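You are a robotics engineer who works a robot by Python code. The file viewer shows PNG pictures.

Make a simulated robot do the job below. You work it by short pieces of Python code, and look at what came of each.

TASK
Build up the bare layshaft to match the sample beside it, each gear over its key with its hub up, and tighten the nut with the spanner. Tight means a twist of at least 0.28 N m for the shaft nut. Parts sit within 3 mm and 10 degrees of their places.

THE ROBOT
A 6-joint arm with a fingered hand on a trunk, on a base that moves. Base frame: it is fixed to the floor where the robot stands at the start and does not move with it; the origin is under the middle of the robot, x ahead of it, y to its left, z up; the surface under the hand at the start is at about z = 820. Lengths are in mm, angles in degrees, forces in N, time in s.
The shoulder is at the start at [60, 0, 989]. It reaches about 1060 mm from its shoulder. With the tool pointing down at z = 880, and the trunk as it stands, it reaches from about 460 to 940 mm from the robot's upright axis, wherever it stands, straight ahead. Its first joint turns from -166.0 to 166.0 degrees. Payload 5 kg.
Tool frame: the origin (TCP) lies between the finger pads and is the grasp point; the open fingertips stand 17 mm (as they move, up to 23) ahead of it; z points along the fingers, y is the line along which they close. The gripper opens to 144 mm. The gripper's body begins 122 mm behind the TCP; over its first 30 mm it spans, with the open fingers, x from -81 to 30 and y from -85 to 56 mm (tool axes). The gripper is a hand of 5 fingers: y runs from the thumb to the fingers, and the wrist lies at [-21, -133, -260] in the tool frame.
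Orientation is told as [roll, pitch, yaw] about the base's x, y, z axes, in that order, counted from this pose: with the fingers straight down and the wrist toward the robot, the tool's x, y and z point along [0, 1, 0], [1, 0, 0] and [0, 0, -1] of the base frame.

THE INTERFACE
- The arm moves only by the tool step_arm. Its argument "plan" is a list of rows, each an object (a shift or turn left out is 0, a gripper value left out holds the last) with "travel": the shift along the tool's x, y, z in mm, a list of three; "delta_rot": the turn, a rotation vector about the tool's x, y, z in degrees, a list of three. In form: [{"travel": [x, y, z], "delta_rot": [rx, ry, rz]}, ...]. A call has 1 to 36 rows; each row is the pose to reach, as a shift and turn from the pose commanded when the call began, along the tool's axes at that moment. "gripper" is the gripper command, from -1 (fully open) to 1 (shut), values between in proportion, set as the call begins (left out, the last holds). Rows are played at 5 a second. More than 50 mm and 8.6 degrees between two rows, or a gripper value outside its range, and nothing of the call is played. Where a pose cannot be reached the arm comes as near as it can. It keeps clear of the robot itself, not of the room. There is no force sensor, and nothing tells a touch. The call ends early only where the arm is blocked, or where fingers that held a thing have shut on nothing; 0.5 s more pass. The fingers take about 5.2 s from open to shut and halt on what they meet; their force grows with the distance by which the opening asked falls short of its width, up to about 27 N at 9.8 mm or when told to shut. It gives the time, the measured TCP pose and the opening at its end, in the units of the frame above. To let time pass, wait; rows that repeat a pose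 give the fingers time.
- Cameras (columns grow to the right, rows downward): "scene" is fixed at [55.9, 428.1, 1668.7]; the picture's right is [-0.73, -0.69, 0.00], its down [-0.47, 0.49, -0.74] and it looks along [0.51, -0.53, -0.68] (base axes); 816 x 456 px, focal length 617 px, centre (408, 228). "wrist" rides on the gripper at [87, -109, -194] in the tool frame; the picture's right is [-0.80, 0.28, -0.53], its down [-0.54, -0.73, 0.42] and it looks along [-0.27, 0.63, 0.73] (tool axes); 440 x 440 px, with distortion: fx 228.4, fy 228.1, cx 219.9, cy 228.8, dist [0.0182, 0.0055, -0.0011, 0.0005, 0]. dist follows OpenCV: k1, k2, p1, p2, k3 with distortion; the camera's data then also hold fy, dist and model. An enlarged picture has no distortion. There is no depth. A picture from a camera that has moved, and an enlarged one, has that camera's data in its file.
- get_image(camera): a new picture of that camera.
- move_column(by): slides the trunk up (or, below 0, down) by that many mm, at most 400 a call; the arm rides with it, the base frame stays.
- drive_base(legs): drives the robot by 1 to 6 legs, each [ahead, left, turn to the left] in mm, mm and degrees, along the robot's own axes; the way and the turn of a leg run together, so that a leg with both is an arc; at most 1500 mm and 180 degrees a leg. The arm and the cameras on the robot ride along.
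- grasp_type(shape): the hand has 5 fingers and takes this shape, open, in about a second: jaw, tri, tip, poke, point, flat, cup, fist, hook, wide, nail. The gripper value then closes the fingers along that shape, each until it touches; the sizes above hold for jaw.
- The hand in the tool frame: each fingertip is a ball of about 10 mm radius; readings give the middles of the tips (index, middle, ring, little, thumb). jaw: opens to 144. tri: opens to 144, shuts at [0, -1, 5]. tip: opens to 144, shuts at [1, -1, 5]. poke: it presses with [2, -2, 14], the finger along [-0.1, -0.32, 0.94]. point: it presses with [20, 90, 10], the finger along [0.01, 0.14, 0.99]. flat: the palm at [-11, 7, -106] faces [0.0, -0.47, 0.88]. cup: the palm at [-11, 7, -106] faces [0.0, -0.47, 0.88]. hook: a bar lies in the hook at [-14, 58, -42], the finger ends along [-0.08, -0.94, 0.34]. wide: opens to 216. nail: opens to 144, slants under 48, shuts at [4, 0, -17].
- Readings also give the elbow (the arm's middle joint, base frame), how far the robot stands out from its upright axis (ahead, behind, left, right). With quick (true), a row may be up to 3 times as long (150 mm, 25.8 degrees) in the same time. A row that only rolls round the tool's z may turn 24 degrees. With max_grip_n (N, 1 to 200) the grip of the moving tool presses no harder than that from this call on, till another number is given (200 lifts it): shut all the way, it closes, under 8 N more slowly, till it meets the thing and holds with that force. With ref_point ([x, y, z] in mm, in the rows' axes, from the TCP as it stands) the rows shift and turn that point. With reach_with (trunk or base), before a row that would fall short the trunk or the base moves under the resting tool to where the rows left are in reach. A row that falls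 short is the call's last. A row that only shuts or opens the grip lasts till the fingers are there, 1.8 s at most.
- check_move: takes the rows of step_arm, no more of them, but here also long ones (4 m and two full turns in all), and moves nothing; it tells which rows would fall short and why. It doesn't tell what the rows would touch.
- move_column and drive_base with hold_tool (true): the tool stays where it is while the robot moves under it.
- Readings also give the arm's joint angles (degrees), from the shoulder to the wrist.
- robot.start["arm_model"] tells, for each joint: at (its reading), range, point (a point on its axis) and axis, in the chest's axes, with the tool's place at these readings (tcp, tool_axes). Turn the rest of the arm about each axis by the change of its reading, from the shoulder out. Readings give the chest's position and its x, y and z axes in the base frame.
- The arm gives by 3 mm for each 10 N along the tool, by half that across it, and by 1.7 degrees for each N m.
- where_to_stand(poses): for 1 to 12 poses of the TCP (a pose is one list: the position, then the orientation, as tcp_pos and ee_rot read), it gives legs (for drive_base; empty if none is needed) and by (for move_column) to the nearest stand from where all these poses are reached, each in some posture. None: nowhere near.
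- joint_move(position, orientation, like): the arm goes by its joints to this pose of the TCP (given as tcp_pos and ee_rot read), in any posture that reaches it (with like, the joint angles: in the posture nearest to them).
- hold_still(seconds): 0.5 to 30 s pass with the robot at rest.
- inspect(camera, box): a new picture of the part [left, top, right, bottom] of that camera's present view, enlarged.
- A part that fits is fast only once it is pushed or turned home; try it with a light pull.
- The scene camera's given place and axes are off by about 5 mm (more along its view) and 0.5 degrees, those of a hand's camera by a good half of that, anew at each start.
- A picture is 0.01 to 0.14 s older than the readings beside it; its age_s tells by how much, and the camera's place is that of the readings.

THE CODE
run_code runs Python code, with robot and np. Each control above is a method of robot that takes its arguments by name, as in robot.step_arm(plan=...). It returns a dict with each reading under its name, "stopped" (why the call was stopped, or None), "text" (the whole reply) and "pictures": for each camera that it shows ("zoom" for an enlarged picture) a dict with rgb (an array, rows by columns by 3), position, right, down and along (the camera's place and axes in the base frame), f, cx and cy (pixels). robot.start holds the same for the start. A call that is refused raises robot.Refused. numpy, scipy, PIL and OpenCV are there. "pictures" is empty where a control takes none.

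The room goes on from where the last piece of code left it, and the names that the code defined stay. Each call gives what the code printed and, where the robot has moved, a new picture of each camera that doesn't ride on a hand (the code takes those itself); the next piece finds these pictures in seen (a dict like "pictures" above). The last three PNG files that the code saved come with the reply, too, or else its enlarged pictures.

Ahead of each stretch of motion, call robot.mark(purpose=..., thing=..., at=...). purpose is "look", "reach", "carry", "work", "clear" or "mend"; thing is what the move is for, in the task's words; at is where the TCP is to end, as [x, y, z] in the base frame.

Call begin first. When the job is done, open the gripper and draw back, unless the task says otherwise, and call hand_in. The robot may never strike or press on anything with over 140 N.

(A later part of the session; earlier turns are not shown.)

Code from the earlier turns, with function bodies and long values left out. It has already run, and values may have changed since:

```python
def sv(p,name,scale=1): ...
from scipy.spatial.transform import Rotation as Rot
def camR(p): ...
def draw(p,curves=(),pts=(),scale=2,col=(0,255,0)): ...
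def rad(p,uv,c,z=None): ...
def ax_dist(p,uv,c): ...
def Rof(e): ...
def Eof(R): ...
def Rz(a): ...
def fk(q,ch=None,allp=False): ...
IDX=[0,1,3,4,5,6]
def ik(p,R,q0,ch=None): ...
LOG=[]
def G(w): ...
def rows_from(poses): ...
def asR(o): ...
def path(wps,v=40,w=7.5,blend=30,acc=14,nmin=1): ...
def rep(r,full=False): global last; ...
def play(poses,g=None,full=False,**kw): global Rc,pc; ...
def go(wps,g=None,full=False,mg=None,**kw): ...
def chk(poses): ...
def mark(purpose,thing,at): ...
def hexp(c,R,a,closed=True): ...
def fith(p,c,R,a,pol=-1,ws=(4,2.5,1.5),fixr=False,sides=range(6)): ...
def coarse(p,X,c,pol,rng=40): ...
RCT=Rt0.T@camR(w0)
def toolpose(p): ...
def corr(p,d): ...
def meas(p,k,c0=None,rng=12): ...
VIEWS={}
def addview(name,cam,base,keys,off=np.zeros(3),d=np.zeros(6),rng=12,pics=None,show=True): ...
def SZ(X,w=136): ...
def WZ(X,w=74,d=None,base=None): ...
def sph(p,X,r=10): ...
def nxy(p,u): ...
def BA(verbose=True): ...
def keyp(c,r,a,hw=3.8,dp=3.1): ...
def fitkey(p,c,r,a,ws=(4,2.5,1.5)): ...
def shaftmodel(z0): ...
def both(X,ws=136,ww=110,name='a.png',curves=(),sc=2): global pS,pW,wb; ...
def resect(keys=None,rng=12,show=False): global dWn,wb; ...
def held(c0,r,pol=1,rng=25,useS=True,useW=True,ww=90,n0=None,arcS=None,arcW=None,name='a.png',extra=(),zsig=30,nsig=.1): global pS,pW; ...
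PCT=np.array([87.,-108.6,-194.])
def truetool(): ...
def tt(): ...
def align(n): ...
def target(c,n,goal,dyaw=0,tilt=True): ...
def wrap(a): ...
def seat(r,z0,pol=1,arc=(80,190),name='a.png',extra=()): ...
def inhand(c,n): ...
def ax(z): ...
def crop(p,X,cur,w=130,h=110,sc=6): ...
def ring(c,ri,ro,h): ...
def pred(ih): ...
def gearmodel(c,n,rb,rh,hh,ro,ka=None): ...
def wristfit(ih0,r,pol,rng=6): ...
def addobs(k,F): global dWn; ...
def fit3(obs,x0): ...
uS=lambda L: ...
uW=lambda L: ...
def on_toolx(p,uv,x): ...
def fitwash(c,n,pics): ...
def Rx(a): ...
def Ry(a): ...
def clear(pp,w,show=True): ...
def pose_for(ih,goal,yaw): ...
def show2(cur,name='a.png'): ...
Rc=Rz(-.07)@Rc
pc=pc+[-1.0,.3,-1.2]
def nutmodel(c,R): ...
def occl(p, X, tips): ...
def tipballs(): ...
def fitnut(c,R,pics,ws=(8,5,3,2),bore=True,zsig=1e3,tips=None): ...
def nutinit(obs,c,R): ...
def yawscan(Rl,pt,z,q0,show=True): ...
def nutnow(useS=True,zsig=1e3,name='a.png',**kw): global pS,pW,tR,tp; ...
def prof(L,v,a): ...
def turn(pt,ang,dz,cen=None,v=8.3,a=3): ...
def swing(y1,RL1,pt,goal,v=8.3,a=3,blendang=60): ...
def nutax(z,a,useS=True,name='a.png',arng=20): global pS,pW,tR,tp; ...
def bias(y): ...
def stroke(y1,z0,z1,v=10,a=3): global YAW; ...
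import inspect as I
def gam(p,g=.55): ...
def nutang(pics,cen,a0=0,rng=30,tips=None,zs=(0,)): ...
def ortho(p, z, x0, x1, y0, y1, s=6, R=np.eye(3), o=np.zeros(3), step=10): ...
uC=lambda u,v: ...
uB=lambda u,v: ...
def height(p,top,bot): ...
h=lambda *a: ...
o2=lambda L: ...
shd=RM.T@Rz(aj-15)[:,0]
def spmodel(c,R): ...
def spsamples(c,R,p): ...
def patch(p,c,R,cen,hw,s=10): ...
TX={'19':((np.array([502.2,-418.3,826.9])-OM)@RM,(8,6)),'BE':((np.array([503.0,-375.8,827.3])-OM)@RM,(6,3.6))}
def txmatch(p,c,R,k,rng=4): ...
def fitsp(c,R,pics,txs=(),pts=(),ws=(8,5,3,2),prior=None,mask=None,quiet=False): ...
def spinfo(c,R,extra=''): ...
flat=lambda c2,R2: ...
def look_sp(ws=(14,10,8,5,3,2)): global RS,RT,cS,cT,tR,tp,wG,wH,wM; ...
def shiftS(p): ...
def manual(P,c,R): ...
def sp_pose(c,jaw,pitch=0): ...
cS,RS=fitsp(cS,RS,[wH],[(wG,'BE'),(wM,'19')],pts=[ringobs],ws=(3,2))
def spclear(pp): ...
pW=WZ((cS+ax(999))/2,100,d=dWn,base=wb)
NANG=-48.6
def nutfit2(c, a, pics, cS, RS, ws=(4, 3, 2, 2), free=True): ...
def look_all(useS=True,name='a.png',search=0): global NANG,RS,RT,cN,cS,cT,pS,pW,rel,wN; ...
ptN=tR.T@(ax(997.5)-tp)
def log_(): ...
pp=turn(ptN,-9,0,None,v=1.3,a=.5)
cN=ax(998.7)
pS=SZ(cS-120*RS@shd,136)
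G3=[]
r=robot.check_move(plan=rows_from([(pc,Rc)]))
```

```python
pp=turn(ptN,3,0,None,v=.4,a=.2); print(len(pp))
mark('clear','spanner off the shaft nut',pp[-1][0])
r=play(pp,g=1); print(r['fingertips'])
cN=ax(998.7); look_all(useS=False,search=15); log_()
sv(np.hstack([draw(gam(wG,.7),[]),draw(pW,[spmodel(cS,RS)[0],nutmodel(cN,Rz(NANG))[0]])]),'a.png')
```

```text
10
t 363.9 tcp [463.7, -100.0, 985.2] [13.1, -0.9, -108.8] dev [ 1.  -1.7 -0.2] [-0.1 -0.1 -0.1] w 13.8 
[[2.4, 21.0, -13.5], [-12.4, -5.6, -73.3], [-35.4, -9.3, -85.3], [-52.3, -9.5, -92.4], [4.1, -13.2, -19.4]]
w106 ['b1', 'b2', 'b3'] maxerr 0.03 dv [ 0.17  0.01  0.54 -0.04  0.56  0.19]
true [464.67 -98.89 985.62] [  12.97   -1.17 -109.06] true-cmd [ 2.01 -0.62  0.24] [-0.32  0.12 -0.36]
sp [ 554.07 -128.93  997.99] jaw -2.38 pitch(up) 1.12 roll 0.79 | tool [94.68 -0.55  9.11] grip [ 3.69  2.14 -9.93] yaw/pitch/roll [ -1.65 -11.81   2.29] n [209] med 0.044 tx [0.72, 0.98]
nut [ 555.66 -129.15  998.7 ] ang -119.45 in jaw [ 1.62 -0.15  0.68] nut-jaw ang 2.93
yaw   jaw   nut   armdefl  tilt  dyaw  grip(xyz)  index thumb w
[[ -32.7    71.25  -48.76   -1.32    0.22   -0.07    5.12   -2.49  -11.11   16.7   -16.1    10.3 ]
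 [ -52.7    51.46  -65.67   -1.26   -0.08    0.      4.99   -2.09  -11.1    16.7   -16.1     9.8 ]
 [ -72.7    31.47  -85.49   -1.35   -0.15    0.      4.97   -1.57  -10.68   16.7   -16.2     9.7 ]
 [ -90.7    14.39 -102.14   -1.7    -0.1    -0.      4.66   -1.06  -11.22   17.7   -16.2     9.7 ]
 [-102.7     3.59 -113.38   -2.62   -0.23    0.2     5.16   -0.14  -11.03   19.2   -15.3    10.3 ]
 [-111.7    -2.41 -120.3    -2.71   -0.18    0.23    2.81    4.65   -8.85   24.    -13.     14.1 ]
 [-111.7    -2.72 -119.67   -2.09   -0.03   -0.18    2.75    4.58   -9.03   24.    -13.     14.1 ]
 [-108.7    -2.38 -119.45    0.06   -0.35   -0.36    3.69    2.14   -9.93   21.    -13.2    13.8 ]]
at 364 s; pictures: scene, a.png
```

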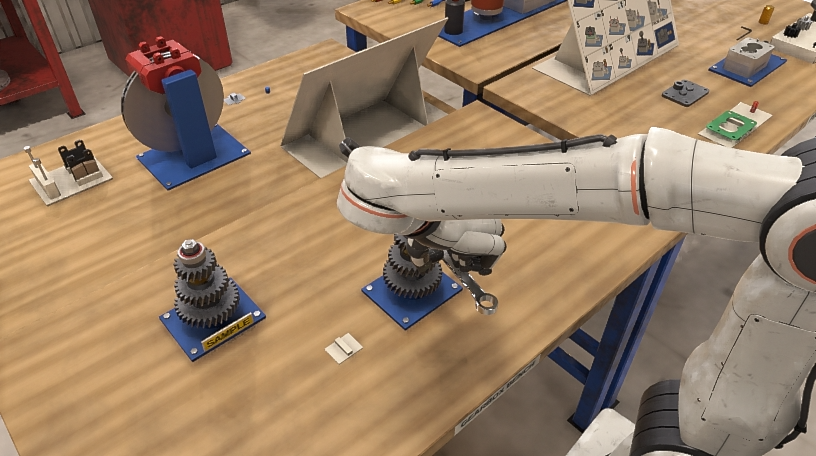

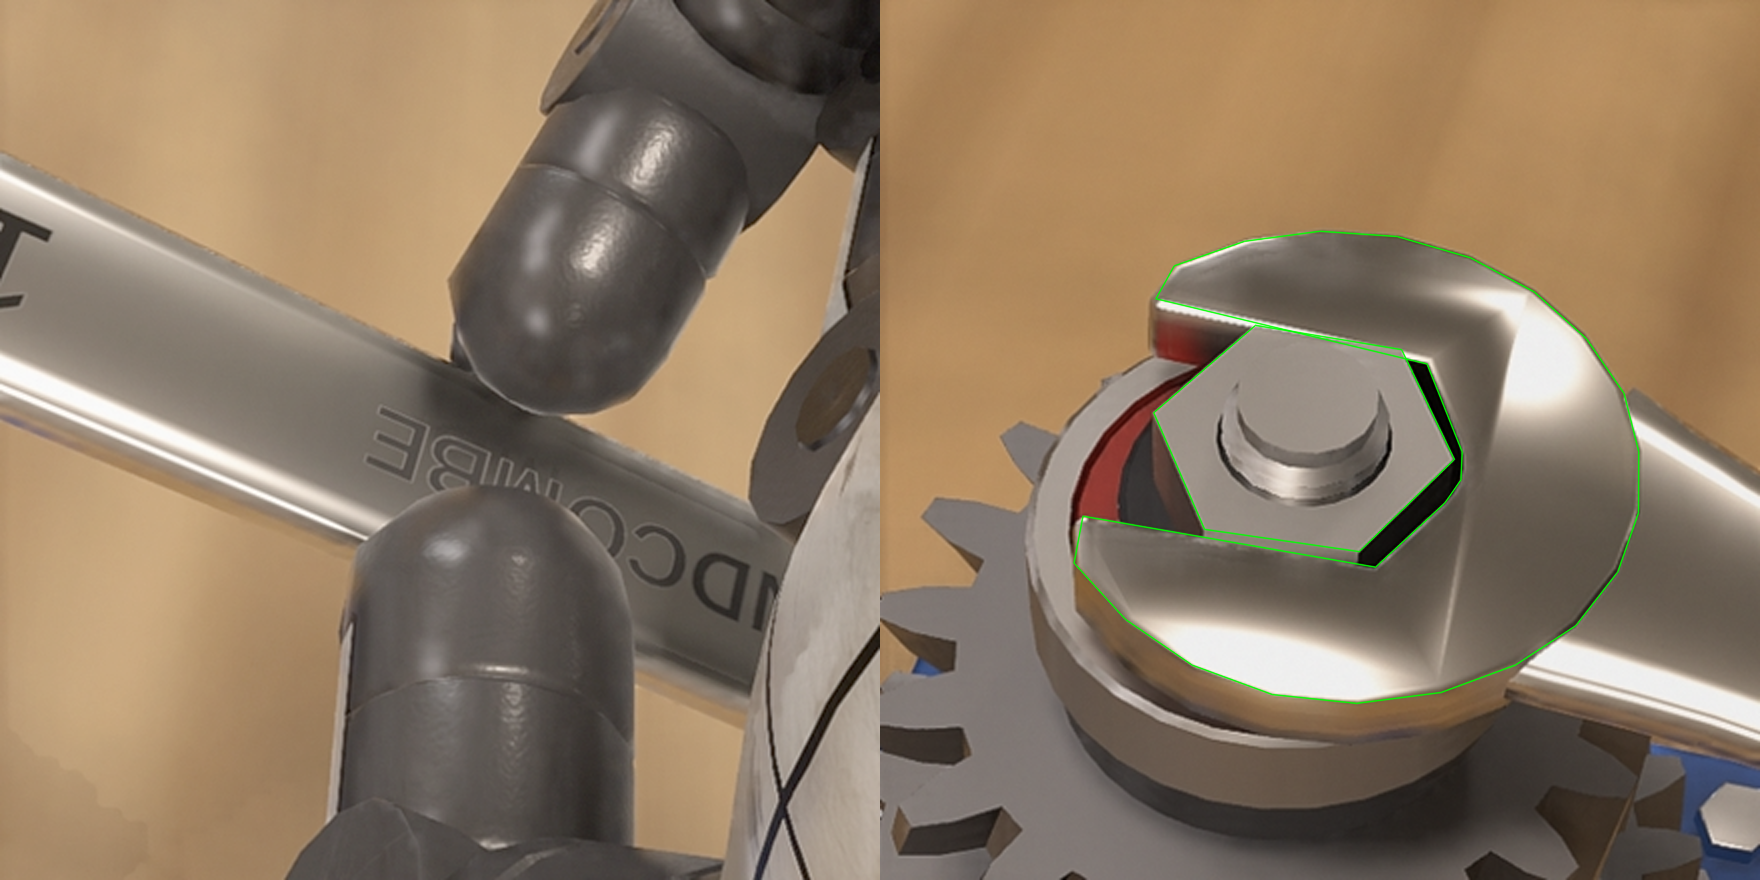

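```python
pp=turn(ptN,2.5,0,None,v=.4,a=.2)
mark('clear','spanner off the shaft nut',pp[-1][0])
r=play(pp,g=1); print(r['fingertips'])
cN=ax(998.7); look_all(useS=False,search=15); log_()
sv(np.hstack([draw(gam(wG,.7),[]),draw(pW,[spmodel(cS,RS)[0],nutmodel(cN,Rz(NANG))[0]])]),'a.png')
r=robot.check_move(plan=rows_from([(pc,Rc)])); import re,json
def tipsnow():
    r=robot.check_move(plan=rows_from([(pc,Rc)])); T=np.array(json.loads(re.search(r'\[\[.*\]\]',r['text']).group(0))); return ((T-pc)@Rc).round(1)
print(tipsnow())
```

```text
t 366.1 tcp [462.3, -100.3, 987.3] [13.0, -1.1, -106.2] dev [0.8 2.  1.9] [-0.3  0.1 -0. ] w 13.9 
[[2.9, 19.5, -13.7], [-12.4, -5.6, -73.3], [-35.4, -9.3, -85.3], [-52.3, -9.5, -92.4], [4.1, -14.0, -20.3]]
w107 ['b1', 'b2', 'b3'] maxerr 0.07 dv [ 0.07  0.86 -0.23 -0.07  0.08  0.01]
true [ 463.62 -101.06  985.64] [  13.     -0.99 -106.26] true-cmd [2.15 1.29 0.26] [-0.15  0.03 -0.06]
sp [ 554.2  -129.27  998.08] jaw -1.69 pitch(up) 1.14 roll 0.56 | tool [95.22  1.94  9.25] grip [ 4.21  1.21 -9.88] yaw/pitch/roll [  0.45 -11.87   1.41] n [211] med 0.042 tx [0.72, 0.98]
nut [ 555.83 -129.44  998.82] ang -118.9 in jaw [ 1.65 -0.12  0.7 ] nut-jaw ang 2.79
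yaw   jaw   nut   armdefl  tilt  dyaw  grip(xyz)  index thumb w
[[ -32.7    71.25  -48.76   -1.32    0.22   -0.07    5.12   -2.49  -11.11   16.7   -16.1    10.3 ]
 [ -52.7    51.46  -65.67   -1.26   -0.08    0.      4.99   -2.09  -11.1    16.7   -16.1     9.8 ]
 [ -72.7    31.47  -85.49   -1.35   -0.15    0.      4.97   -1.57  -10.68   16.7   -16.2     9.7 ]
 [ -90.7    14.39 -102.14   -1.7    -0.1    -0.      4.66   -1.06  -11.22   17.7   -16.2     9.7 ]
 [-102.7     3.59 -113.38   -2.62   -0.23    0.2     5.16   -0.14  -11.03   19.2   -15.3    10.3 ]
 [-111.7    -2.41 -120.3    -2.71   -0.18    0.23    2.81    4.65   -8.85   24.    -13.     14.1 ]
 [-111.7    -2.72 -119.67   -2.09   -0.03   -0.18    2.75    4.58   -9.03   24.    -13.     14.1 ]
 [-108.7    -2.38 -119.45    0.06   -0.35   -0.36    3.69    2.14   -9.93   21.    -13.2    13.8 ]
 [-106.2    -1.69 -118.9     1.87   -0.16   -0.06    4.21    1.21   -9.88   19.5   -14.     13.9 ]]
[[  4.3  19.4 -14.7]
 [-10.   -6.2 -74.9]
 [-33.3 -10.3 -85.5]
 [-50.  -11.2 -93.4]
 [  6.  -15.  -20. ]]
at 366 s; pictures: scene, a.png
```

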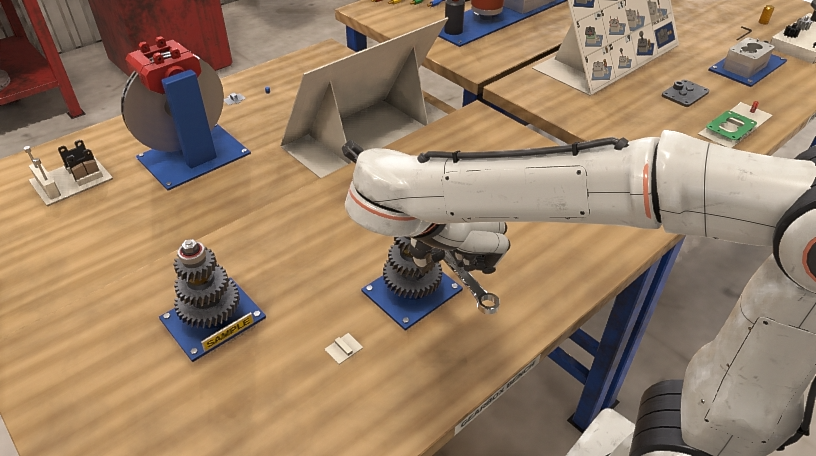

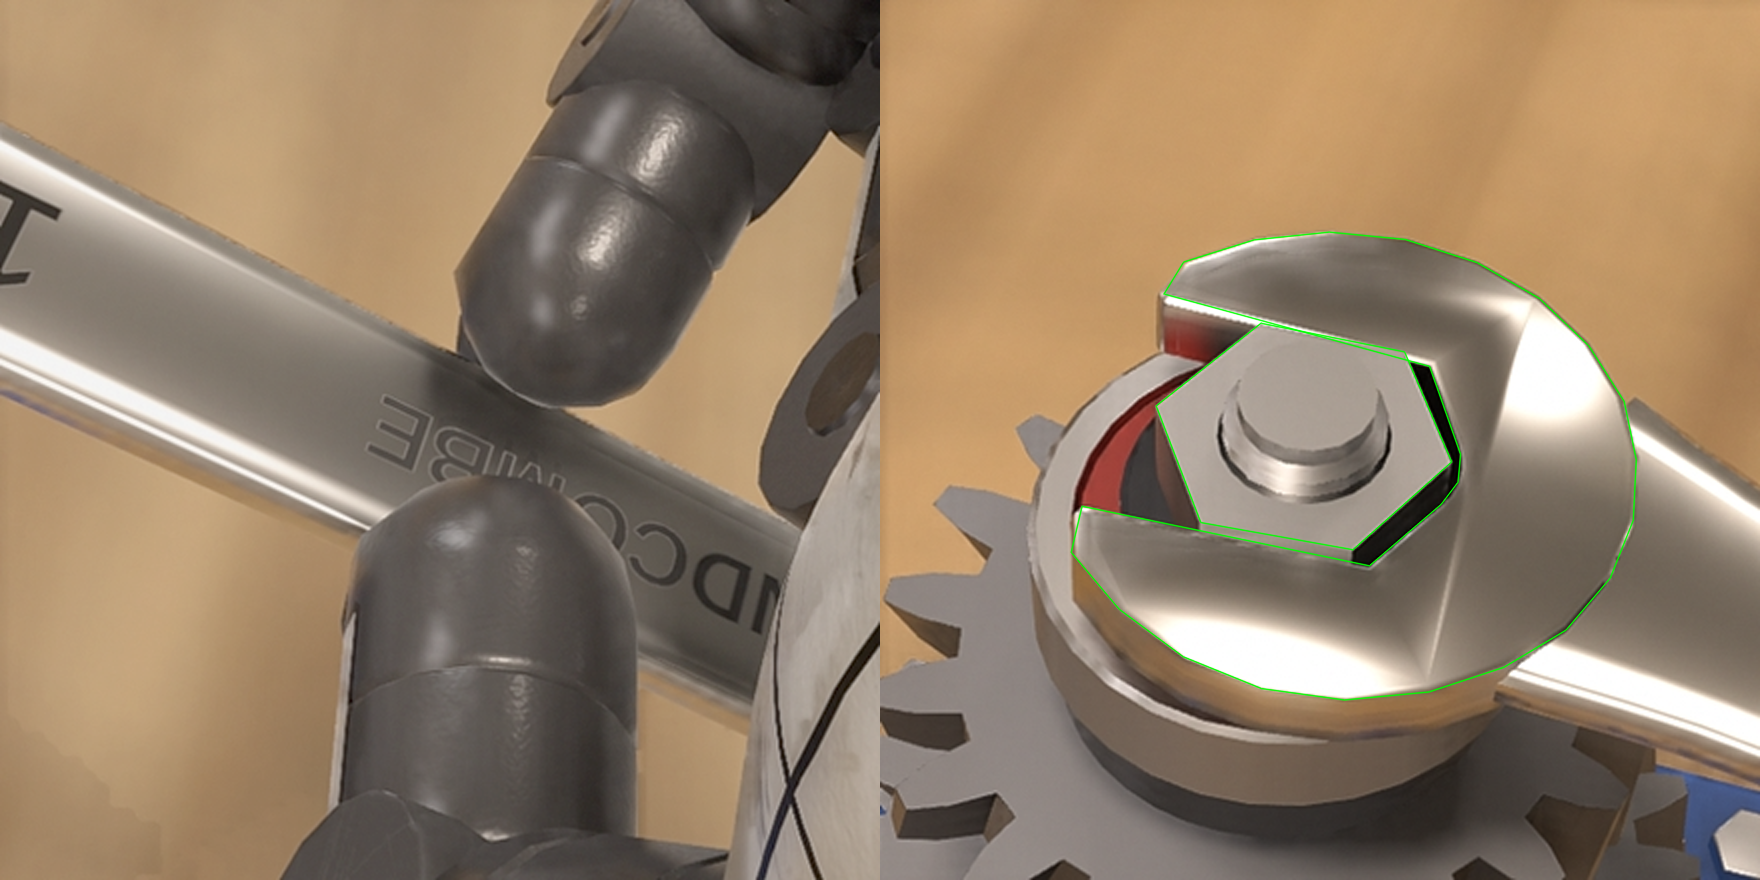

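```python
pp=turn(ptN,1.0,0,None,v=.2,a=.1); print(len(pp))
r=play(pp,g=1,max_grip_n=19); print(r['fingertips'])
cN=ax(998.7); look_all(useS=False,search=15); log_()
sv(np.hstack([draw(gam(wG,.7),[]),draw(pW,[spmodel(cS,RS)[0],nutmodel(cN,Rz(NANG))[0]])]),'a.png')
print(tipsnow())
```

```text
7
t 367.7 tcp [463.6, -103.9, 986.3] [13.0, -0.6, -105.3] dev [2.6 0.1 0.9] [ 0.2 -0.1 -0.1] w 12.8 
[[2.9, 19.5, -13.7], [-12.2, -4.8, -73.1], [-35.4, -9.3, -84.1], [-52.4, -10.9, -92.7], [4.4, -15.0, -20.7]]
w108 ['b1', 'b2', 'b3'] maxerr 0.02 dv [ 1.17  0.3  -0.19 -0.03  0.08 -0.1 ]
true [ 462.96 -102.33  985.25] [  13.     -0.77 -105.34] true-cmd [ 1.91  1.66 -0.13] [ 0.06 -0.03 -0.14]
sp [ 554.17 -128.94  998.01] jaw -1.11 pitch(up) 1.36 roll 0.4 | tool [95.43  1.71  8.97] grip [ 4.35  0.42 -9.81] yaw/pitch/roll [  0.79 -11.65   0.96] n [214] med 0.046 tx [0.73, 0.98]
nut [ 555.82 -129.26  998.69] ang -119.17 in jaw [ 1.67 -0.29  0.65] nut-jaw ang 1.94
yaw   jaw   nut   armdefl  tilt  dyaw  grip(xyz)  index thumb w
[[ -32.7    71.25  -48.76   -1.32    0.22   -0.07    5.12   -2.49  -11.11   16.7   -16.1    10.3 ]
 [ -52.7    51.46  -65.67   -1.26   -0.08    0.      4.99   -2.09  -11.1    16.7   -16.1     9.8 ]
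 [ -72.7    31.47  -85.49   -1.35   -0.15    0.      4.97   -1.57  -10.68   16.7   -16.2     9.7 ]
 [ -90.7    14.39 -102.14   -1.7    -0.1    -0.      4.66   -1.06  -11.22   17.7   -16.2     9.7 ]
 [-102.7     3.59 -113.38   -2.62   -0.23    0.2     5.16   -0.14  -11.03   19.2   -15.3    10.3 ]
 [-111.7    -2.41 -120.3    -2.71   -0.18    0.23    2.81    4.65   -8.85   24.    -13.     14.1 ]
 [-111.7    -2.72 -119.67   -2.09   -0.03   -0.18    2.75    4.58   -9.03   24.    -13.     14.1 ]
 [-108.7    -2.38 -119.45    0.06   -0.35   -0.36    3.69    2.14   -9.93   21.    -13.2    13.8 ]
 [-106.2    -1.69 -118.9     1.87   -0.16   -0.06    4.21    1.21   -9.88   19.5   -14.     13.9 ]
 [-105.2    -1.11 -119.17    2.11    0.06   -0.14    4.35    0.42   -9.81   19.5   -15.     12.8 ]]
[[  4.2  18.7 -14.8]
 [-10.5  -6.2 -74. ]
 [-33.6  -9.7 -84.5]
 [-50.2 -11.  -92.4]
 [  5.3 -16.4 -20.2]]
at 368 s; pictures: scene, a.png
```

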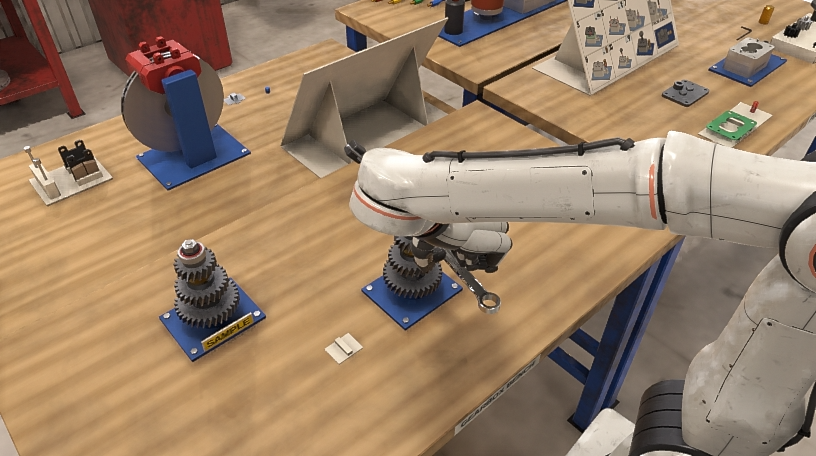

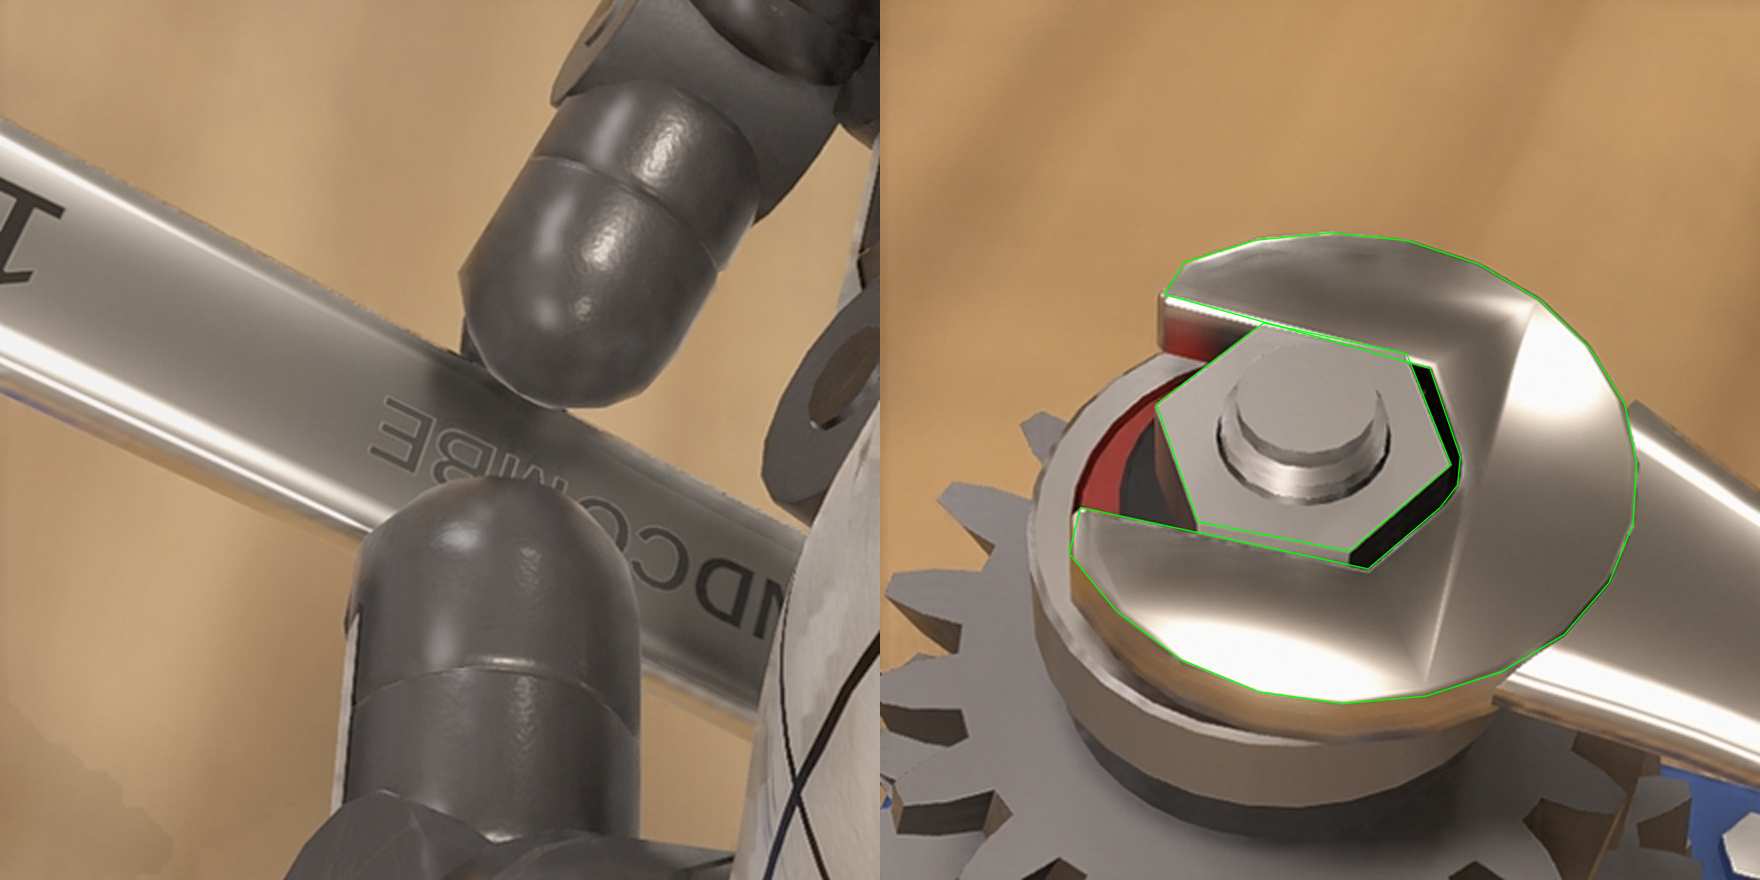

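```python
print(VIEWS['w108'].keys()); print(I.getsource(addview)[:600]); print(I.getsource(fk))
rows=[]
clk=[l[2]['clock'] for l in LOG]
for n,Vw in VIEWS.items():
    if 'last' not in Vw or len(Vw['obs'])<3: continue
    key=[k for k in Vw if isinstance(Vw[k],dict) and 'position' in Vw[k]]
    if not key: continue
    q=corr(Vw[key[0]],Vw['d']); R=camR(q)@RCT.T; p=q['position']-R@PCT
    if Vw['last']['clock'] not in clk: continue
    i=clk.index(Vw['last']['clock']); rows.append((n,i,p,R))
np.set_printoptions(linewidth=200)
prev=None
for n,i,p,R in rows:
    pc_,Rc_,rd=LOG[i]
    if prev is not None and prev[1]!=i:
        dc=pc_-LOG[prev[1]][0]; da=np.degrees(Rot.from_matrix(Rc_@LOG[prev[1]][1].T).magnitude())
        if np.linalg.norm(dc)<30 and da<6: print(n,'cmd',dc.round(1),'rot',round(da,1),'err',(p-prev[2]-dc).round(1),'bias',(p-pc_).round(1),'dq',(np.array(rd['joint angles'])-LOG[prev[1]][2]['joint angles']).round(1))
    prev=(n,i,p,R)
```

```text
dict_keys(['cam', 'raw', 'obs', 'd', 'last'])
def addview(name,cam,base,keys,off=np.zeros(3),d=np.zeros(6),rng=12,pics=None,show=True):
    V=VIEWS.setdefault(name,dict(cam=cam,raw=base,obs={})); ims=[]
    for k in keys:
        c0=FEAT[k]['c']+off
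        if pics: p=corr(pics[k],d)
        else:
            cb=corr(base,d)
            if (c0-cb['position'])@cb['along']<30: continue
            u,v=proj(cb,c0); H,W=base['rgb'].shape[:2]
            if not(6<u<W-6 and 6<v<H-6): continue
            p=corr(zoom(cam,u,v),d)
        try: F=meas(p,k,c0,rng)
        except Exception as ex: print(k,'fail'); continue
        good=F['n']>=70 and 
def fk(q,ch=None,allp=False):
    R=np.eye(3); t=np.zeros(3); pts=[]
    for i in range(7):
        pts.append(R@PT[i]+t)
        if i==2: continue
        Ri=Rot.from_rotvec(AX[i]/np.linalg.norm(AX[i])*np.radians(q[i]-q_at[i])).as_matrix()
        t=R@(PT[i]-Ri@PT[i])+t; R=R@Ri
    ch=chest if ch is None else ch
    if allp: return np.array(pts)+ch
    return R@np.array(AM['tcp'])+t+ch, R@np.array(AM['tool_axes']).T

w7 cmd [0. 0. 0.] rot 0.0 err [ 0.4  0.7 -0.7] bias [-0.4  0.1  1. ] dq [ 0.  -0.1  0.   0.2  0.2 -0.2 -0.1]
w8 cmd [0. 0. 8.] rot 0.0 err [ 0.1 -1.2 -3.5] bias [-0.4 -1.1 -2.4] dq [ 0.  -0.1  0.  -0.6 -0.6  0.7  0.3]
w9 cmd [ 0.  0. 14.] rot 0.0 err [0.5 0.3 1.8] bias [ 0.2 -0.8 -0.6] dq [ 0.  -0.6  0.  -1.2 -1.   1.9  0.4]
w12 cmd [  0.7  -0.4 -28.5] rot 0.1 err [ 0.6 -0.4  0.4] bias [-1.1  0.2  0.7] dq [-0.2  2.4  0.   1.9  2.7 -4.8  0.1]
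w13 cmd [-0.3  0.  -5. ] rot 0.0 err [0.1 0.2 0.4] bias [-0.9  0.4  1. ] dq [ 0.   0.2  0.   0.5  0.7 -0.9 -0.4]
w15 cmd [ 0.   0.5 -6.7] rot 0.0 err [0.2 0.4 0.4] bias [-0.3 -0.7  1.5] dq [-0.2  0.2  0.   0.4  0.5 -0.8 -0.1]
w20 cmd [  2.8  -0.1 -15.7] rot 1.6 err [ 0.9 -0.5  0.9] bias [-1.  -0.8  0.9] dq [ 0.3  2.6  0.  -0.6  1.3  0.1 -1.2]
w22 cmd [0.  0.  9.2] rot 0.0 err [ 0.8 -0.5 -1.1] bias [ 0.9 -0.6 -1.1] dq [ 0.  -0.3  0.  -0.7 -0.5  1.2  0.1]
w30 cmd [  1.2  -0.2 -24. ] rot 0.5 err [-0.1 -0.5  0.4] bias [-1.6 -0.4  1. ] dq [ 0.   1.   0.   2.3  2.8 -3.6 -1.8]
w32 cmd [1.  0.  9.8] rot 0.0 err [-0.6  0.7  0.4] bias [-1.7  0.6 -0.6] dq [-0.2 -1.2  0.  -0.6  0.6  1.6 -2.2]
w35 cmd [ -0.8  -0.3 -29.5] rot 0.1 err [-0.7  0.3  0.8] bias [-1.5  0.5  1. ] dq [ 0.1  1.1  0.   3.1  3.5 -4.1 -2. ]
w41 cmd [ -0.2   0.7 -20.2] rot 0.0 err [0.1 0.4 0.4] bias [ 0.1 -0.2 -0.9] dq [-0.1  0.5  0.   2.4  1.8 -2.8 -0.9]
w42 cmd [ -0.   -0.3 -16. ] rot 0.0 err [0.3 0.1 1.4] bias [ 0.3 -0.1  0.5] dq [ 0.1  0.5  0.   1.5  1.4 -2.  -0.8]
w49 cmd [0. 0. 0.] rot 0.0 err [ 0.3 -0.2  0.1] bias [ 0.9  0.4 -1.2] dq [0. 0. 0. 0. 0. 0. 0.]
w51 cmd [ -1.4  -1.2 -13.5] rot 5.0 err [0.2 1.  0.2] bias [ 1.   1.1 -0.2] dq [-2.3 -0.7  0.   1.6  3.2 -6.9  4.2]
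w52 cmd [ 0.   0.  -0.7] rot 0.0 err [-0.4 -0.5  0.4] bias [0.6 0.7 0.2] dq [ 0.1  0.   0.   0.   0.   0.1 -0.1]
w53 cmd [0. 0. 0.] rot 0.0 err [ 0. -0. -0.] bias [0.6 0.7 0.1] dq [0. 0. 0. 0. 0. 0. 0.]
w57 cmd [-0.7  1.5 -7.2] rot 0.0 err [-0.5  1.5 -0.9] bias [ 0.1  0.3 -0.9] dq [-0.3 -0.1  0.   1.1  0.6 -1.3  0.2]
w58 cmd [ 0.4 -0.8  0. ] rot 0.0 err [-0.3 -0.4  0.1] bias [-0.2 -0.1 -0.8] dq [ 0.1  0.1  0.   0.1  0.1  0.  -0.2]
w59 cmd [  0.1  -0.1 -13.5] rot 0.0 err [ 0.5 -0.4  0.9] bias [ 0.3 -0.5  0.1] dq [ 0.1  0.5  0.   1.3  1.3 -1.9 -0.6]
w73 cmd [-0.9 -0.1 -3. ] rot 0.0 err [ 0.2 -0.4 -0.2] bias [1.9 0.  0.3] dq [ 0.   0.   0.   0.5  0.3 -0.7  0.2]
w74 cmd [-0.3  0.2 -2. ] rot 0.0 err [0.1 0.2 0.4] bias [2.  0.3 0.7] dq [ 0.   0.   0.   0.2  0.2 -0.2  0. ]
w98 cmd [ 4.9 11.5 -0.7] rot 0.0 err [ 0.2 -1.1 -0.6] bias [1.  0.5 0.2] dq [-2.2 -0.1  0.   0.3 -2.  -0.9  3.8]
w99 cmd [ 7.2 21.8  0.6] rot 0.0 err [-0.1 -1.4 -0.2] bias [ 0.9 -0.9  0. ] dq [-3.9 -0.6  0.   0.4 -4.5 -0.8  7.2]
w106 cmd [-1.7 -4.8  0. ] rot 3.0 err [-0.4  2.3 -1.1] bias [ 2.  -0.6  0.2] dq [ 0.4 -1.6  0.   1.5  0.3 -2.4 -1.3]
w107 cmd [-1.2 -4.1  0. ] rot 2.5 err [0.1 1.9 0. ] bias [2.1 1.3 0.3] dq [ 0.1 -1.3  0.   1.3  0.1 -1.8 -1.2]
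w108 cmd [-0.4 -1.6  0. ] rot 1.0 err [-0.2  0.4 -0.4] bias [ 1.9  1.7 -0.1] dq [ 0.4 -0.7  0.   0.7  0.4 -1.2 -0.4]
at 368 s; pictures: none, as the robot has not moved
```

```python
np.set_printoptions(linewidth=220,precision=2,suppress=True)
def jac(q):
    p0,R0_=fk(q); J=[]
    for i in IDX:
        q2=np.array(q,float); q2[i]+=1e-3; p,R=fk(q2); J.append(np.r_[p-p0,Rot.from_matrix(R@R0_.T).as_rotvec(degrees=True)]/1e-3)
    return np.array(J).T
for n,i,p,R in rows:
    if int(n[1:])<72: continue
    pc_,Rc_,rd=LOG[i]; q=np.array(rd['joint angles'],float); e=np.r_[p-pc_,Rot.from_matrix(R@Rc_.T).as_rotvec(degrees=True)]
    pf,Rf=fk(q,np.array([1.5,-67,989.])); 
    print(n,'q',q[IDX].round(0),'e',e,'dq',np.linalg.solve(jac(q),e),'fk-cmd',pf-pc_,'fk-true',pf-p,rd['chest position'])
```

```text
w72 q [  13.   19.   80.  -17.  115. -151.] e [ 1.72  0.44  0.46 -0.08  0.28 -0.09] dq [-0.14  0.48 -0.7  -0.36  0.53  0.12] fk-cmd [0.82 1.35 2.14] fk-true [-0.91  0.91  1.68] [1.6, -67.4, 988.9]
w73 q [  13.   19.   80.  -17.  115. -151.] e [ 1.93  0.03  0.3   0.05  0.24 -0.16] dq [-0.03  0.5  -0.7  -0.22  0.5   0.06] fk-cmd [1.4  1.19 1.49] fk-true [-0.53  1.16  1.18] [1.6, -67.4, 988.8]
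w74 q [  13.   19.   80.  -17.  114. -151.] e [ 2.01  0.25  0.73  0.02  0.37 -0.16] dq [-0.08  0.61 -0.89 -0.39  0.75  0.06] fk-cmd [1.51 1.59 2.19] fk-true [-0.49  1.33  1.46] [1.6, -67.4, 988.9]
w75 q [ 17.   8.  96.   1.  82. -92.] e [ 1.31 -0.06  0.84  0.08  0.18 -0.18] dq [-0.02  0.3  -0.48 -0.17  0.33  0.23] fk-cmd [1.35 0.55 1.47] fk-true [0.03 0.61 0.63] [1.4, -67.4, 988.8]
w76 q [ 16.   3. 101.   1.  72. -68.] e [ 1.86  0.43  3.22 -0.03  0.26  0.61] dq [-0.14  0.5  -1.06 -0.52  1.11 -0.51] fk-cmd [2.08 1.71 4.4 ] fk-true [0.22 1.28 1.18] [1.2, -67.5, 988.9]
w77 q [  1.  -4. 109. -44.  73.  53.] e [ 1.25  0.05  2.5  -0.16 -0.23  0.8 ] dq [ 0.02 -0.15 -0.13  0.13 -0.31 -0.71] fk-cmd [2.13 0.28 4.17] fk-true [0.88 0.23 1.68] [1.0, -67.5, 988.9]
w78 q [  5.  23.  76. -44. 133. 152.] e [ 1.72  1.32  1.76 -0.48  0.2   0.1 ] dq [-0.4   0.4  -0.77 -0.91  0.86 -0.15] fk-cmd [0.73 1.29 3.09] fk-true [-0.99 -0.03  1.32] [1.4, -67.3, 988.9]
w79 q [  17.   20.   83.  -10.  114. -158.] e [ 2.35  0.89  1.65  0.22 -0.07 -0.61] dq [ 0.03  0.15 -0.39  0.41 -0.04  0.58] fk-cmd [1.48 1.46 2.93] fk-true [-0.87  0.57  1.28] [1.6, -67.5, 988.9]
w80 q [  7.  28.  71. -52. 147. 136.] e [ 1.47  1.09  1.15 -0.36  0.35  0.42] dq [-0.37  0.51 -0.84 -1.49  1.4  -1.02] fk-cmd [0.99 1.1  2.98] fk-true [-0.48  0.01  1.83] [1.3, -67.4, 988.8]
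w81 q [  17.   20.   82.  -12.  116. -162.] e [ 2.61  0.11  1.01  0.    0.19 -0.09] dq [-0.1   0.53 -0.86 -0.27  0.54  0.11] fk-cmd [1.29 1.02 2.51] fk-true [-1.32  0.91  1.5 ] [1.5, -67.5, 988.9]
w82 q [  8.  28.  71. -50. 146. 137.] e [ 1.16  1.19  1.3  -0.24  0.23  0.06] dq [-0.26  0.35 -0.65 -0.93  1.02 -0.48] fk-cmd [0.19 1.45 2.93] fk-true [-0.96  0.25  1.62] [1.6, -67.5, 988.9]
w83 q [  17.   19.   84.   -8.  112. -155.] e [1.34 0.79 0.87 0.1  0.28 0.  ] dq [-0.11  0.4  -0.62 -0.26  0.59  0.04] fk-cmd [0.67 1.61 2.13] fk-true [-0.67  0.81  1.26] [1.5, -67.5, 988.9]
w84 q [  8.  28.  71. -49. 145. 139.] e [ 1.99  1.67  1.23 -0.42  0.26 -0.03] dq [-0.38  0.49 -0.85 -1.    1.06 -0.24] fk-cmd [0.89 1.83 2.75] fk-true [-1.1   0.16  1.52] [1.4, -67.4, 988.6]
w85 q [  17.   20.   83.  -11.  115. -159.] e [ 3.06  0.18  0.3   0.05  0.42 -0.16] dq [-0.12  0.78 -1.07 -0.36  0.72  0.2 ] fk-cmd [1.48 0.59 2.45] fk-true [-1.57  0.41  2.15] [1.4, -67.8, 988.6]
w86 q [ -6.  12.  94. -64. 111.  86.] e [ 0.97 -0.32  2.48  0.12 -0.03  0.64] dq [ 0.07 -0.15 -0.19 -0.04 -0.1  -0.73] fk-cmd [ 1.83 -0.21  4.07] fk-true [0.86 0.11 1.6 ] [1.1, -67.6, 988.5]
w87 q [ -1.  22.  79. -66. 136. 102.] e [ 1.5   0.87  1.87 -0.12 -0.04  0.58] dq [-0.23  0.08 -0.36 -0.5   0.28 -0.59] fk-cmd [1.59 0.62 3.2 ] fk-true [ 0.09 -0.25  1.33] [1.0, -67.5, 988.6]
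w88 q [  8.  28.  71. -50. 146. 138.] e [ 1.28  2.29  1.83 -0.38  0.3   0.4 ] dq [-0.49  0.39 -0.78 -1.37  1.34 -0.81] fk-cmd [1.03 2.5  4.29] fk-true [-0.26  0.21  2.46] [1.1, -67.6, 988.5]
w89 q [ 10.  27.  72. -40. 140. 155.] e [ 1.58  2.43  1.84 -0.42  0.37  0.43] dq [-0.54  0.48 -0.93 -1.3   1.31 -0.58] fk-cmd [1.07 2.42 3.75] fk-true [-0.51 -0.01  1.91] [1.1, -67.5, 988.6]
w96 q [ 32. -19. 128.   8.  38. -16.] e [0.76 1.6  0.85 0.01 0.15 0.01] dq [-0.36  0.02 -0.2  -0.67  0.23  0.72] fk-cmd [1.85 0.87 2.18] fk-true [ 1.09 -0.73  1.32] [0.7, -68.4, 989.2]
w97 q [ 32. -19. 128.   8.  38. -16.] e [0.76 1.6  0.85 0.01 0.15 0.01] dq [-0.36  0.02 -0.2  -0.67  0.23  0.72] fk-cmd [1.85 0.87 2.18] fk-true [ 1.09 -0.73  1.33] [0.7, -68.4, 989.2]
w98 q [ 29. -19. 129.   6.  37. -12.] e [ 1.    0.47  0.24  0.08  0.15 -0.02] dq [-0.17  0.2  -0.26 -0.37  0.19  0.4 ] fk-cmd [2.35 0.6  1.37] fk-true [1.35 0.13 1.13] [0.7, -68.4, 989.1]
w99 q [ 26. -19. 129.   2.  36.  -5.] e [ 0.94 -0.91  0.01  0.07  0.21 -0.07] dq [ 0.02  0.35 -0.36 -0.24  0.26  0.12] fk-cmd [ 2.11 -0.98  1.25] fk-true [ 1.17 -0.07  1.24] [0.5, -68.7, 989.1]
w100 q [ 12. -26. 134. -37.  44.  49.] e [ 0.75 -1.03  0.16 -0.09 -0.02  0.  ] dq [ 0.1   0.15 -0.1  -0.03 -0.13 -0.02] fk-cmd [ 2.   -0.84  1.47] fk-true [1.25 0.19 1.31] [0.3, -68.8, 989.2]
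w101 q [ -3. -25. 134. -60.  66.  81.] e [ 0.58 -1.25  1.1  -0.09 -0.2   0.  ] dq [ 0.17 -0.08 -0.01 -0.07 -0.2   0.03] fk-cmd [ 1.86 -1.14  1.95] fk-true [1.28 0.11 0.85] [0.4, -68.7, 989.2]
w102 q [-13. -17. 128. -67.  87.  97.] e [ 0.95 -1.73  0.3  -0.1   0.1  -0.  ] dq [ 0.27  0.18 -0.17 -0.06 -0.08 -0.23] fk-cmd [ 1.7  -1.85  1.42] fk-true [ 0.75 -0.12  1.12] [0.4, -68.7, 989.2]
w103 q [-17. -11. 122. -69.  99. 104.] e [ 0.55 -2.82  0.78 -0.16  0.35  0.2 ] dq [ 0.41  0.1  -0.18 -0.18  0.02 -0.73] fk-cmd [ 0.9  -2.4   1.37] fk-true [0.35 0.42 0.59] [0.5, -68.9, 989.2]
w104 q [-19.  -5. 117. -70. 106. 108.] e [ 2.19 -3.56  0.72 -0.27 -0.24  0.23] dq [ 0.36 -0.04  0.06 -0.26 -0.52 -0.  ] fk-cmd [ 2.12 -2.8   1.56] fk-true [-0.07  0.76  0.84] [0.5, -69.3, 988.3]
w105 q [-19.  -5. 117. -70. 106. 108.] e [ 2.43 -2.96  1.29 -0.05 -0.07 -0.18] dq [ 0.48  0.21 -0.37 -0.13 -0.08 -0.24] fk-cmd [ 2.12 -2.8   1.56] fk-true [-0.31  0.16  0.27] [0.5, -69.3, 988.3]
w106 q [-18.  -7. 118. -70. 104. 107.] e [ 2.01 -0.62  0.24 -0.32  0.12 -0.36] dq [ 0.03  0.61 -0.53 -0.36  0.47  0.02] fk-cmd [ 2.86 -1.57  1.76] fk-true [ 0.84 -0.96  1.52] [0.5, -68.8, 988.3]
w107 q [-18.  -8. 120. -70. 102. 106.] e [ 2.15  1.29  0.26 -0.15  0.03 -0.06] dq [-0.17  0.48 -0.45 -0.18  0.26  0.06] fk-cmd [2.49 0.73 1.52] fk-true [ 0.34 -0.56  1.26] [0.7, -68.1, 989.6]
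w108 q [-18.  -9. 120. -69. 101. 106.] e [ 1.91  1.66 -0.13  0.06 -0.03 -0.14] dq [-0.12  0.41 -0.39  0.06  0.12  0.17] fk-cmd [2.16 0.25 0.65] fk-true [ 0.25 -1.41  0.78] [0.8, -68.0, 989.6]
at 368 s; pictures: none, as the robot has not moved
```

```python
for pc_,Rc_,rd in LOG:
    if rd.get('shape')=='nail': T=rd['fingertips']; print(rd['clock'],'w',rd['grip_width'],'idx',T[0],'th',T[4],'mid z',T[1][2])
```

```text
155.5 w 130.9 idx [1.4, 81.3, 3.8] th [-0.2, -80.1, 3.2] mid z -62.3
160.2 w 38.0 idx [2.5, 29.8, -15.9] th [2.2, -30.4, -16.7] mid z -67.1
162.5 w 24.0 idx [3.5, 22.1, -15.7] th [3.1, -22.6, -18.3] mid z -67.1
164.1 w 26.3 idx [3.5, 23.5, -16.0] th [2.7, -25.0, -18.0] mid z -67.1
166.1 w 21.2 idx [3.5, 19.7, -17.0] th [2.7, -20.7, -18.9] mid z -80.7
166.6 w 21.2 idx [3.5, 19.7, -17.0] th [2.7, -20.7, -18.9] mid z -80.7
168.2 w 20.5 idx [3.5, 19.7, -17.0] th [2.7, -20.7, -18.9] mid z -80.7
171.5 w 19.1 idx [4.1, 19.8, -16.5] th [2.4, -19.9, -17.8] mid z -80.7
175.1 w 18.6 idx [4.1, 19.8, -16.5] th [3.0, -21.1, -18.4] mid z -80.7
176.5 w 18.6 idx [4.1, 19.8, -16.5] th [3.0, -21.1, -18.4] mid z -80.7
177.0 w 18.6 idx [4.1, 19.8, -16.5] th [3.0, -21.1, -18.4] mid z -80.7
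179.0 w 18.6 idx [4.1, 19.8, -16.5] th [3.0, -21.1, -18.4] mid z -80.7
180.7 w 33.9 idx [3.0, 28.2, -16.0] th [2.9, -28.4, -17.7] mid z -67.6
182.4 w 33.9 idx [3.0, 28.2, -16.0] th [2.9, -28.4, -17.7] mid z -67.2
196.1 w 132.7 idx [-0.2, 75.2, 6.6] th [0.6, -80.1, 3.6] mid z -66.9
200.8 w 28.3 idx [2.6, 25.7, -16.3] th [2.4, -26.1, -17.8] mid z -66.9
202.5 w 28.3 idx [2.6, 25.7, -16.3] th [2.4, -26.1, -17.8] mid z -66.9
203.7 w 28.3 idx [2.6, 25.7, -16.3] th [2.4, -26.1, -17.8] mid z -66.9
205.4 w 16.1 idx [5.1, 16.3, -16.6] th [2.7, -18.6, -18.4] mid z -75.4
207.1 w 15.6 idx [5.1, 16.3, -16.6] th [4.1, -17.9, -17.9] mid z -81.0
210.9 w 15.6 idx [5.1, 16.3, -16.6] th [4.1, -17.9, -17.9] mid z -81.0
214.8 w 15.6 idx [5.1, 16.3, -16.6] th [4.1, -17.9, -17.9] mid z -81.0
217.8 w 12.9 idx [5.5, 17.1, -15.6] th [4.1, -17.9, -17.9] mid z -81.0
219.2 w 12.9 idx [5.5, 17.1, -15.6] th [4.1, -17.9, -17.9] mid z -81.0
219.9 w 12.9 idx [4.1, 16.5, -16.1] th [4.1, -17.9, -17.9] mid z -81.0
222.3 w 12.8 idx [4.1, 16.5, -16.1] th [3.1, -18.0, -17.5] mid z -81.0
224.3 w 13.5 idx [4.1, 16.5, -16.1] th [2.0, -17.7, -17.9] mid z -81.0
227.2 w 13.5 idx [4.2, 17.2, -17.0] th [3.9, -17.4, -17.9] mid z -81.0
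231.6 w 12.8 idx [4.2, 17.2, -17.0] th [4.3, -17.8, -18.1] mid z -81.0
232.8 w 31.2 idx [2.5, 26.9, -16.2] th [3.7, -27.9, -17.3] mid z -68.7
239.9 w 34.0 idx [2.5, 26.9, -16.2] th [3.7, -27.9, -17.3] mid z -67.2
241.3 w 14.2 idx [4.1, 15.7, -15.8] th [2.6, -20.7, -18.2] mid z -69.8
248.4 w 13.6 idx [4.0, 14.8, -16.0] th [3.0, -18.1, -19.0] mid z -83.2
250.2 w 34.5 idx [3.2, 28.5, -16.3] th [3.1, -28.2, -16.6] mid z -66.5
257.4 w 34.5 idx [2.8, 27.4, -16.6] th [3.1, -28.2, -16.6] mid z -66.5
259.9 w 13.2 idx [3.8, 16.5, -16.1] th [2.6, -20.2, -17.8] mid z -82.8
267.0 w 13.3 idx [4.2, 15.2, -16.2] th [4.0, -18.4, -17.8] mid z -84.9
269.1 w 35.5 idx [2.7, 27.8, -16.1] th [3.4, -28.0, -17.8] mid z -66.7
276.3 w 35.5 idx [2.7, 27.8, -16.1] th [3.4, -28.0, -17.8] mid z -66.7
278.9 w 12.4 idx [3.5, 15.0, -16.3] th [3.6, -19.2, -18.1] mid z -83.7
286.1 w 13.7 idx [5.5, 16.7, -15.7] th [3.6, -19.2, -18.1] mid z -84.6
288.5 w 35.1 idx [3.5, 27.6, -16.6] th [3.1, -27.8, -18.3] mid z -66.8
295.9 w 34.8 idx [3.5, 27.6, -16.6] th [3.1, -27.8, -18.3] mid z -66.8
298.5 w 15.3 idx [3.7, 18.4, -15.9] th [2.8, -19.9, -18.0] mid z -83.1
303.8 w 13.6 idx [4.3, 17.5, -14.2] th [4.1, -18.7, -19.4] mid z -83.1
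305.9 w 13.6 idx [5.7, 17.6, -16.6] th [4.1, -18.7, -19.4] mid z -83.1
308.6 w 13.6 idx [5.7, 17.6, -16.6] th [4.0, -17.7, -17.8] mid z -83.1
310.0 w 14.1 idx [5.7, 17.6, -16.6] th [2.8, -18.5, -18.2] mid z -83.1
311.9 w 34.1 idx [3.2, 27.0, -16.0] th [3.6, -28.5, -18.1] mid z -66.7
315.8 w 34.0 idx [3.2, 27.0, -16.0] th [3.6, -28.5, -18.1] mid z -66.7
317.6 w 34.2 idx [3.2, 27.0, -16.0] th [3.6, -28.5, -18.1] mid z -66.7
319.9 w 14.4 idx [4.5, 17.7, -15.6] th [2.2, -17.9, -17.8] mid z -72.5
321.8 w 11.6 idx [3.9, 16.7, -15.5] th [3.4, -17.3, -17.1] mid z -72.5
323.9 w 10.9 idx [3.9, 16.7, -15.5] th [3.7, -16.1, -17.1] mid z -79.2
325.8 w 10.7 idx [3.9, 16.7, -15.5] th [3.7, -16.1, -17.1] mid z -82.7
333.4 w 10.3 idx [3.9, 16.7, -15.5] th [3.7, -16.1, -17.1] mid z -82.7
335.0 w 10.3 idx [3.9, 16.7, -15.5] th [3.7, -16.1, -17.1] mid z -82.7
337.3 w 10.3 idx [3.9, 16.7, -15.5] th [3.7, -16.1, -17.1] mid z -82.7
340.8 w 9.8 idx [3.9, 16.7, -15.5] th [3.7, -16.1, -17.1] mid z -82.7
344.2 w 9.7 idx [3.9, 16.7, -15.5] th [3.1, -16.2, -17.4] mid z -82.7
347.5 w 9.7 idx [4.2, 17.7, -14.5] th [3.1, -16.2, -17.4] mid z -82.7
350.1 w 10.3 idx [4.8, 19.2, -15.0] th [3.7, -15.3, -17.2] mid z -82.7
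352.3 w 14.1 idx [2.8, 24.0, -13.8] th [3.0, -13.0, -19.8] mid z -73.3
363.9 w 13.8 idx [2.4, 21.0, -13.5] th [4.1, -13.2, -19.4] mid z -73.3
366.1 w 13.9 idx [2.9, 19.5, -13.7] th [4.1, -14.0, -20.3] mid z -73.3
367.7 w 12.8 idx [2.9, 19.5, -13.7] th [4.4, -15.0, -20.7] mid z -73.1
at 368 s; pictures: none, as the robot has not moved
```

```python
p1=pc-32*Rz(.5)[:,0]+[0,0,1.2]
pp=path([(p1,None)],v=4,acc=.8); chk(pp); print(robot.check_move(plan=rows_from(pp))['text'][:22])
mark('clear','spanner off the shaft nut',p1)
r=play(pp); print(r['fingertips'])
cp,Rp=look_sp()
wN=WZ(ax(999),74,d=dWn,base=wb); cN,NANG=nutfit2(ax(998.6),-119.2,[wN],cS,RS); print(cN,NANG)
pW=WZ((cS+ax(999))/2,100,d=dWn,base=wb)
sv(np.hstack([draw(gam(wG,.7),[]),draw(pW,[spmodel(cp,Rp)[0],nutmodel(cN,Rz(NANG))[0]])]),'a.png')
```

```text
rows 14 ik err 0.0 max dq 0.6 end [-20. -14.   0. 125. -70. 103. 106.]
every row is in reach

t 369.2 tcp [451.4, -104.1, 987.0] [13.1, -0.8, -105.1] dev [22.3  0.2  0.4] [ 0.  -0.1  0.1] w 0.1 STOP stopped in row 7: the held thing left the tool; the commanded pose is now the measured one
clock: 369.2
tcp_pos: [451.4, -104.1, 987.0]
ee_rot: [13.1, -0.8, -105.1]
grip_width: 0.1
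shape: nail
fingertips: [[4.4, 9.9, -15.1], [-11.9, -5.7, -68.5], [-35.3, -10.3, -79.4], [-50.3, -12.1, -87.1], [2.5, -11.8, -17.2]]
joint angles: [-18.5, -11.0, 0.0, 121.9, -69.5, 101.8, 105.4]
elbow: [31.8, -78.4, 1344.6]
joints allow a turn about the tool's z of: [120.0, -50.0]
trunk travel left (down, up): [-398.0, 192.0]
robot x, y, heading: [1.7, -66.8, -0.0]
stands out: [539.0, 319.0, 319.0, 319.0]
chest position: [0.7, -67.8, 989.6]
chest axes: [[1.0, 0.0, -0.0002], [0.0, 1.0, -0.0005], [0.0002, 0.0005, 1.0]]
stopped in row 7: the held thing left the tool; the commanded pose is now the measured one
[[4.4, 9.9, -15.1], [-11.9, -5.7, -68.5], [-35.3, -10.3, -79.4], [-50.3, -12.1, -87.1], [2.5, -11.8, -17.2]]
w109 ['b1', 'b2'] maxerr 0.03 dv [ 0.22  0.57  0.82 -0.02  0.08 -0.1 ]
true [ 451.1  -102.62  986.72] [  13.01   -0.83 -105.23] true-cmd [22.05  1.64  0.13] [-0.   -0.03 -0.03]
sp [ 543.69 -133.63  991.86] jaw 0.41 pitch(up) 8.43 roll 1.53 | tool [96.11  5.67 17.02] grip [3.41 6.23 9.59] yaw/pitch/roll [-0.34 -4.58  2.45] n [55] med 0.062 tx [0.13, 0.1]
[ 555.82 -129.32  999.39] -118.73061800530553
at 370 s; pictures: scene, a.png
```

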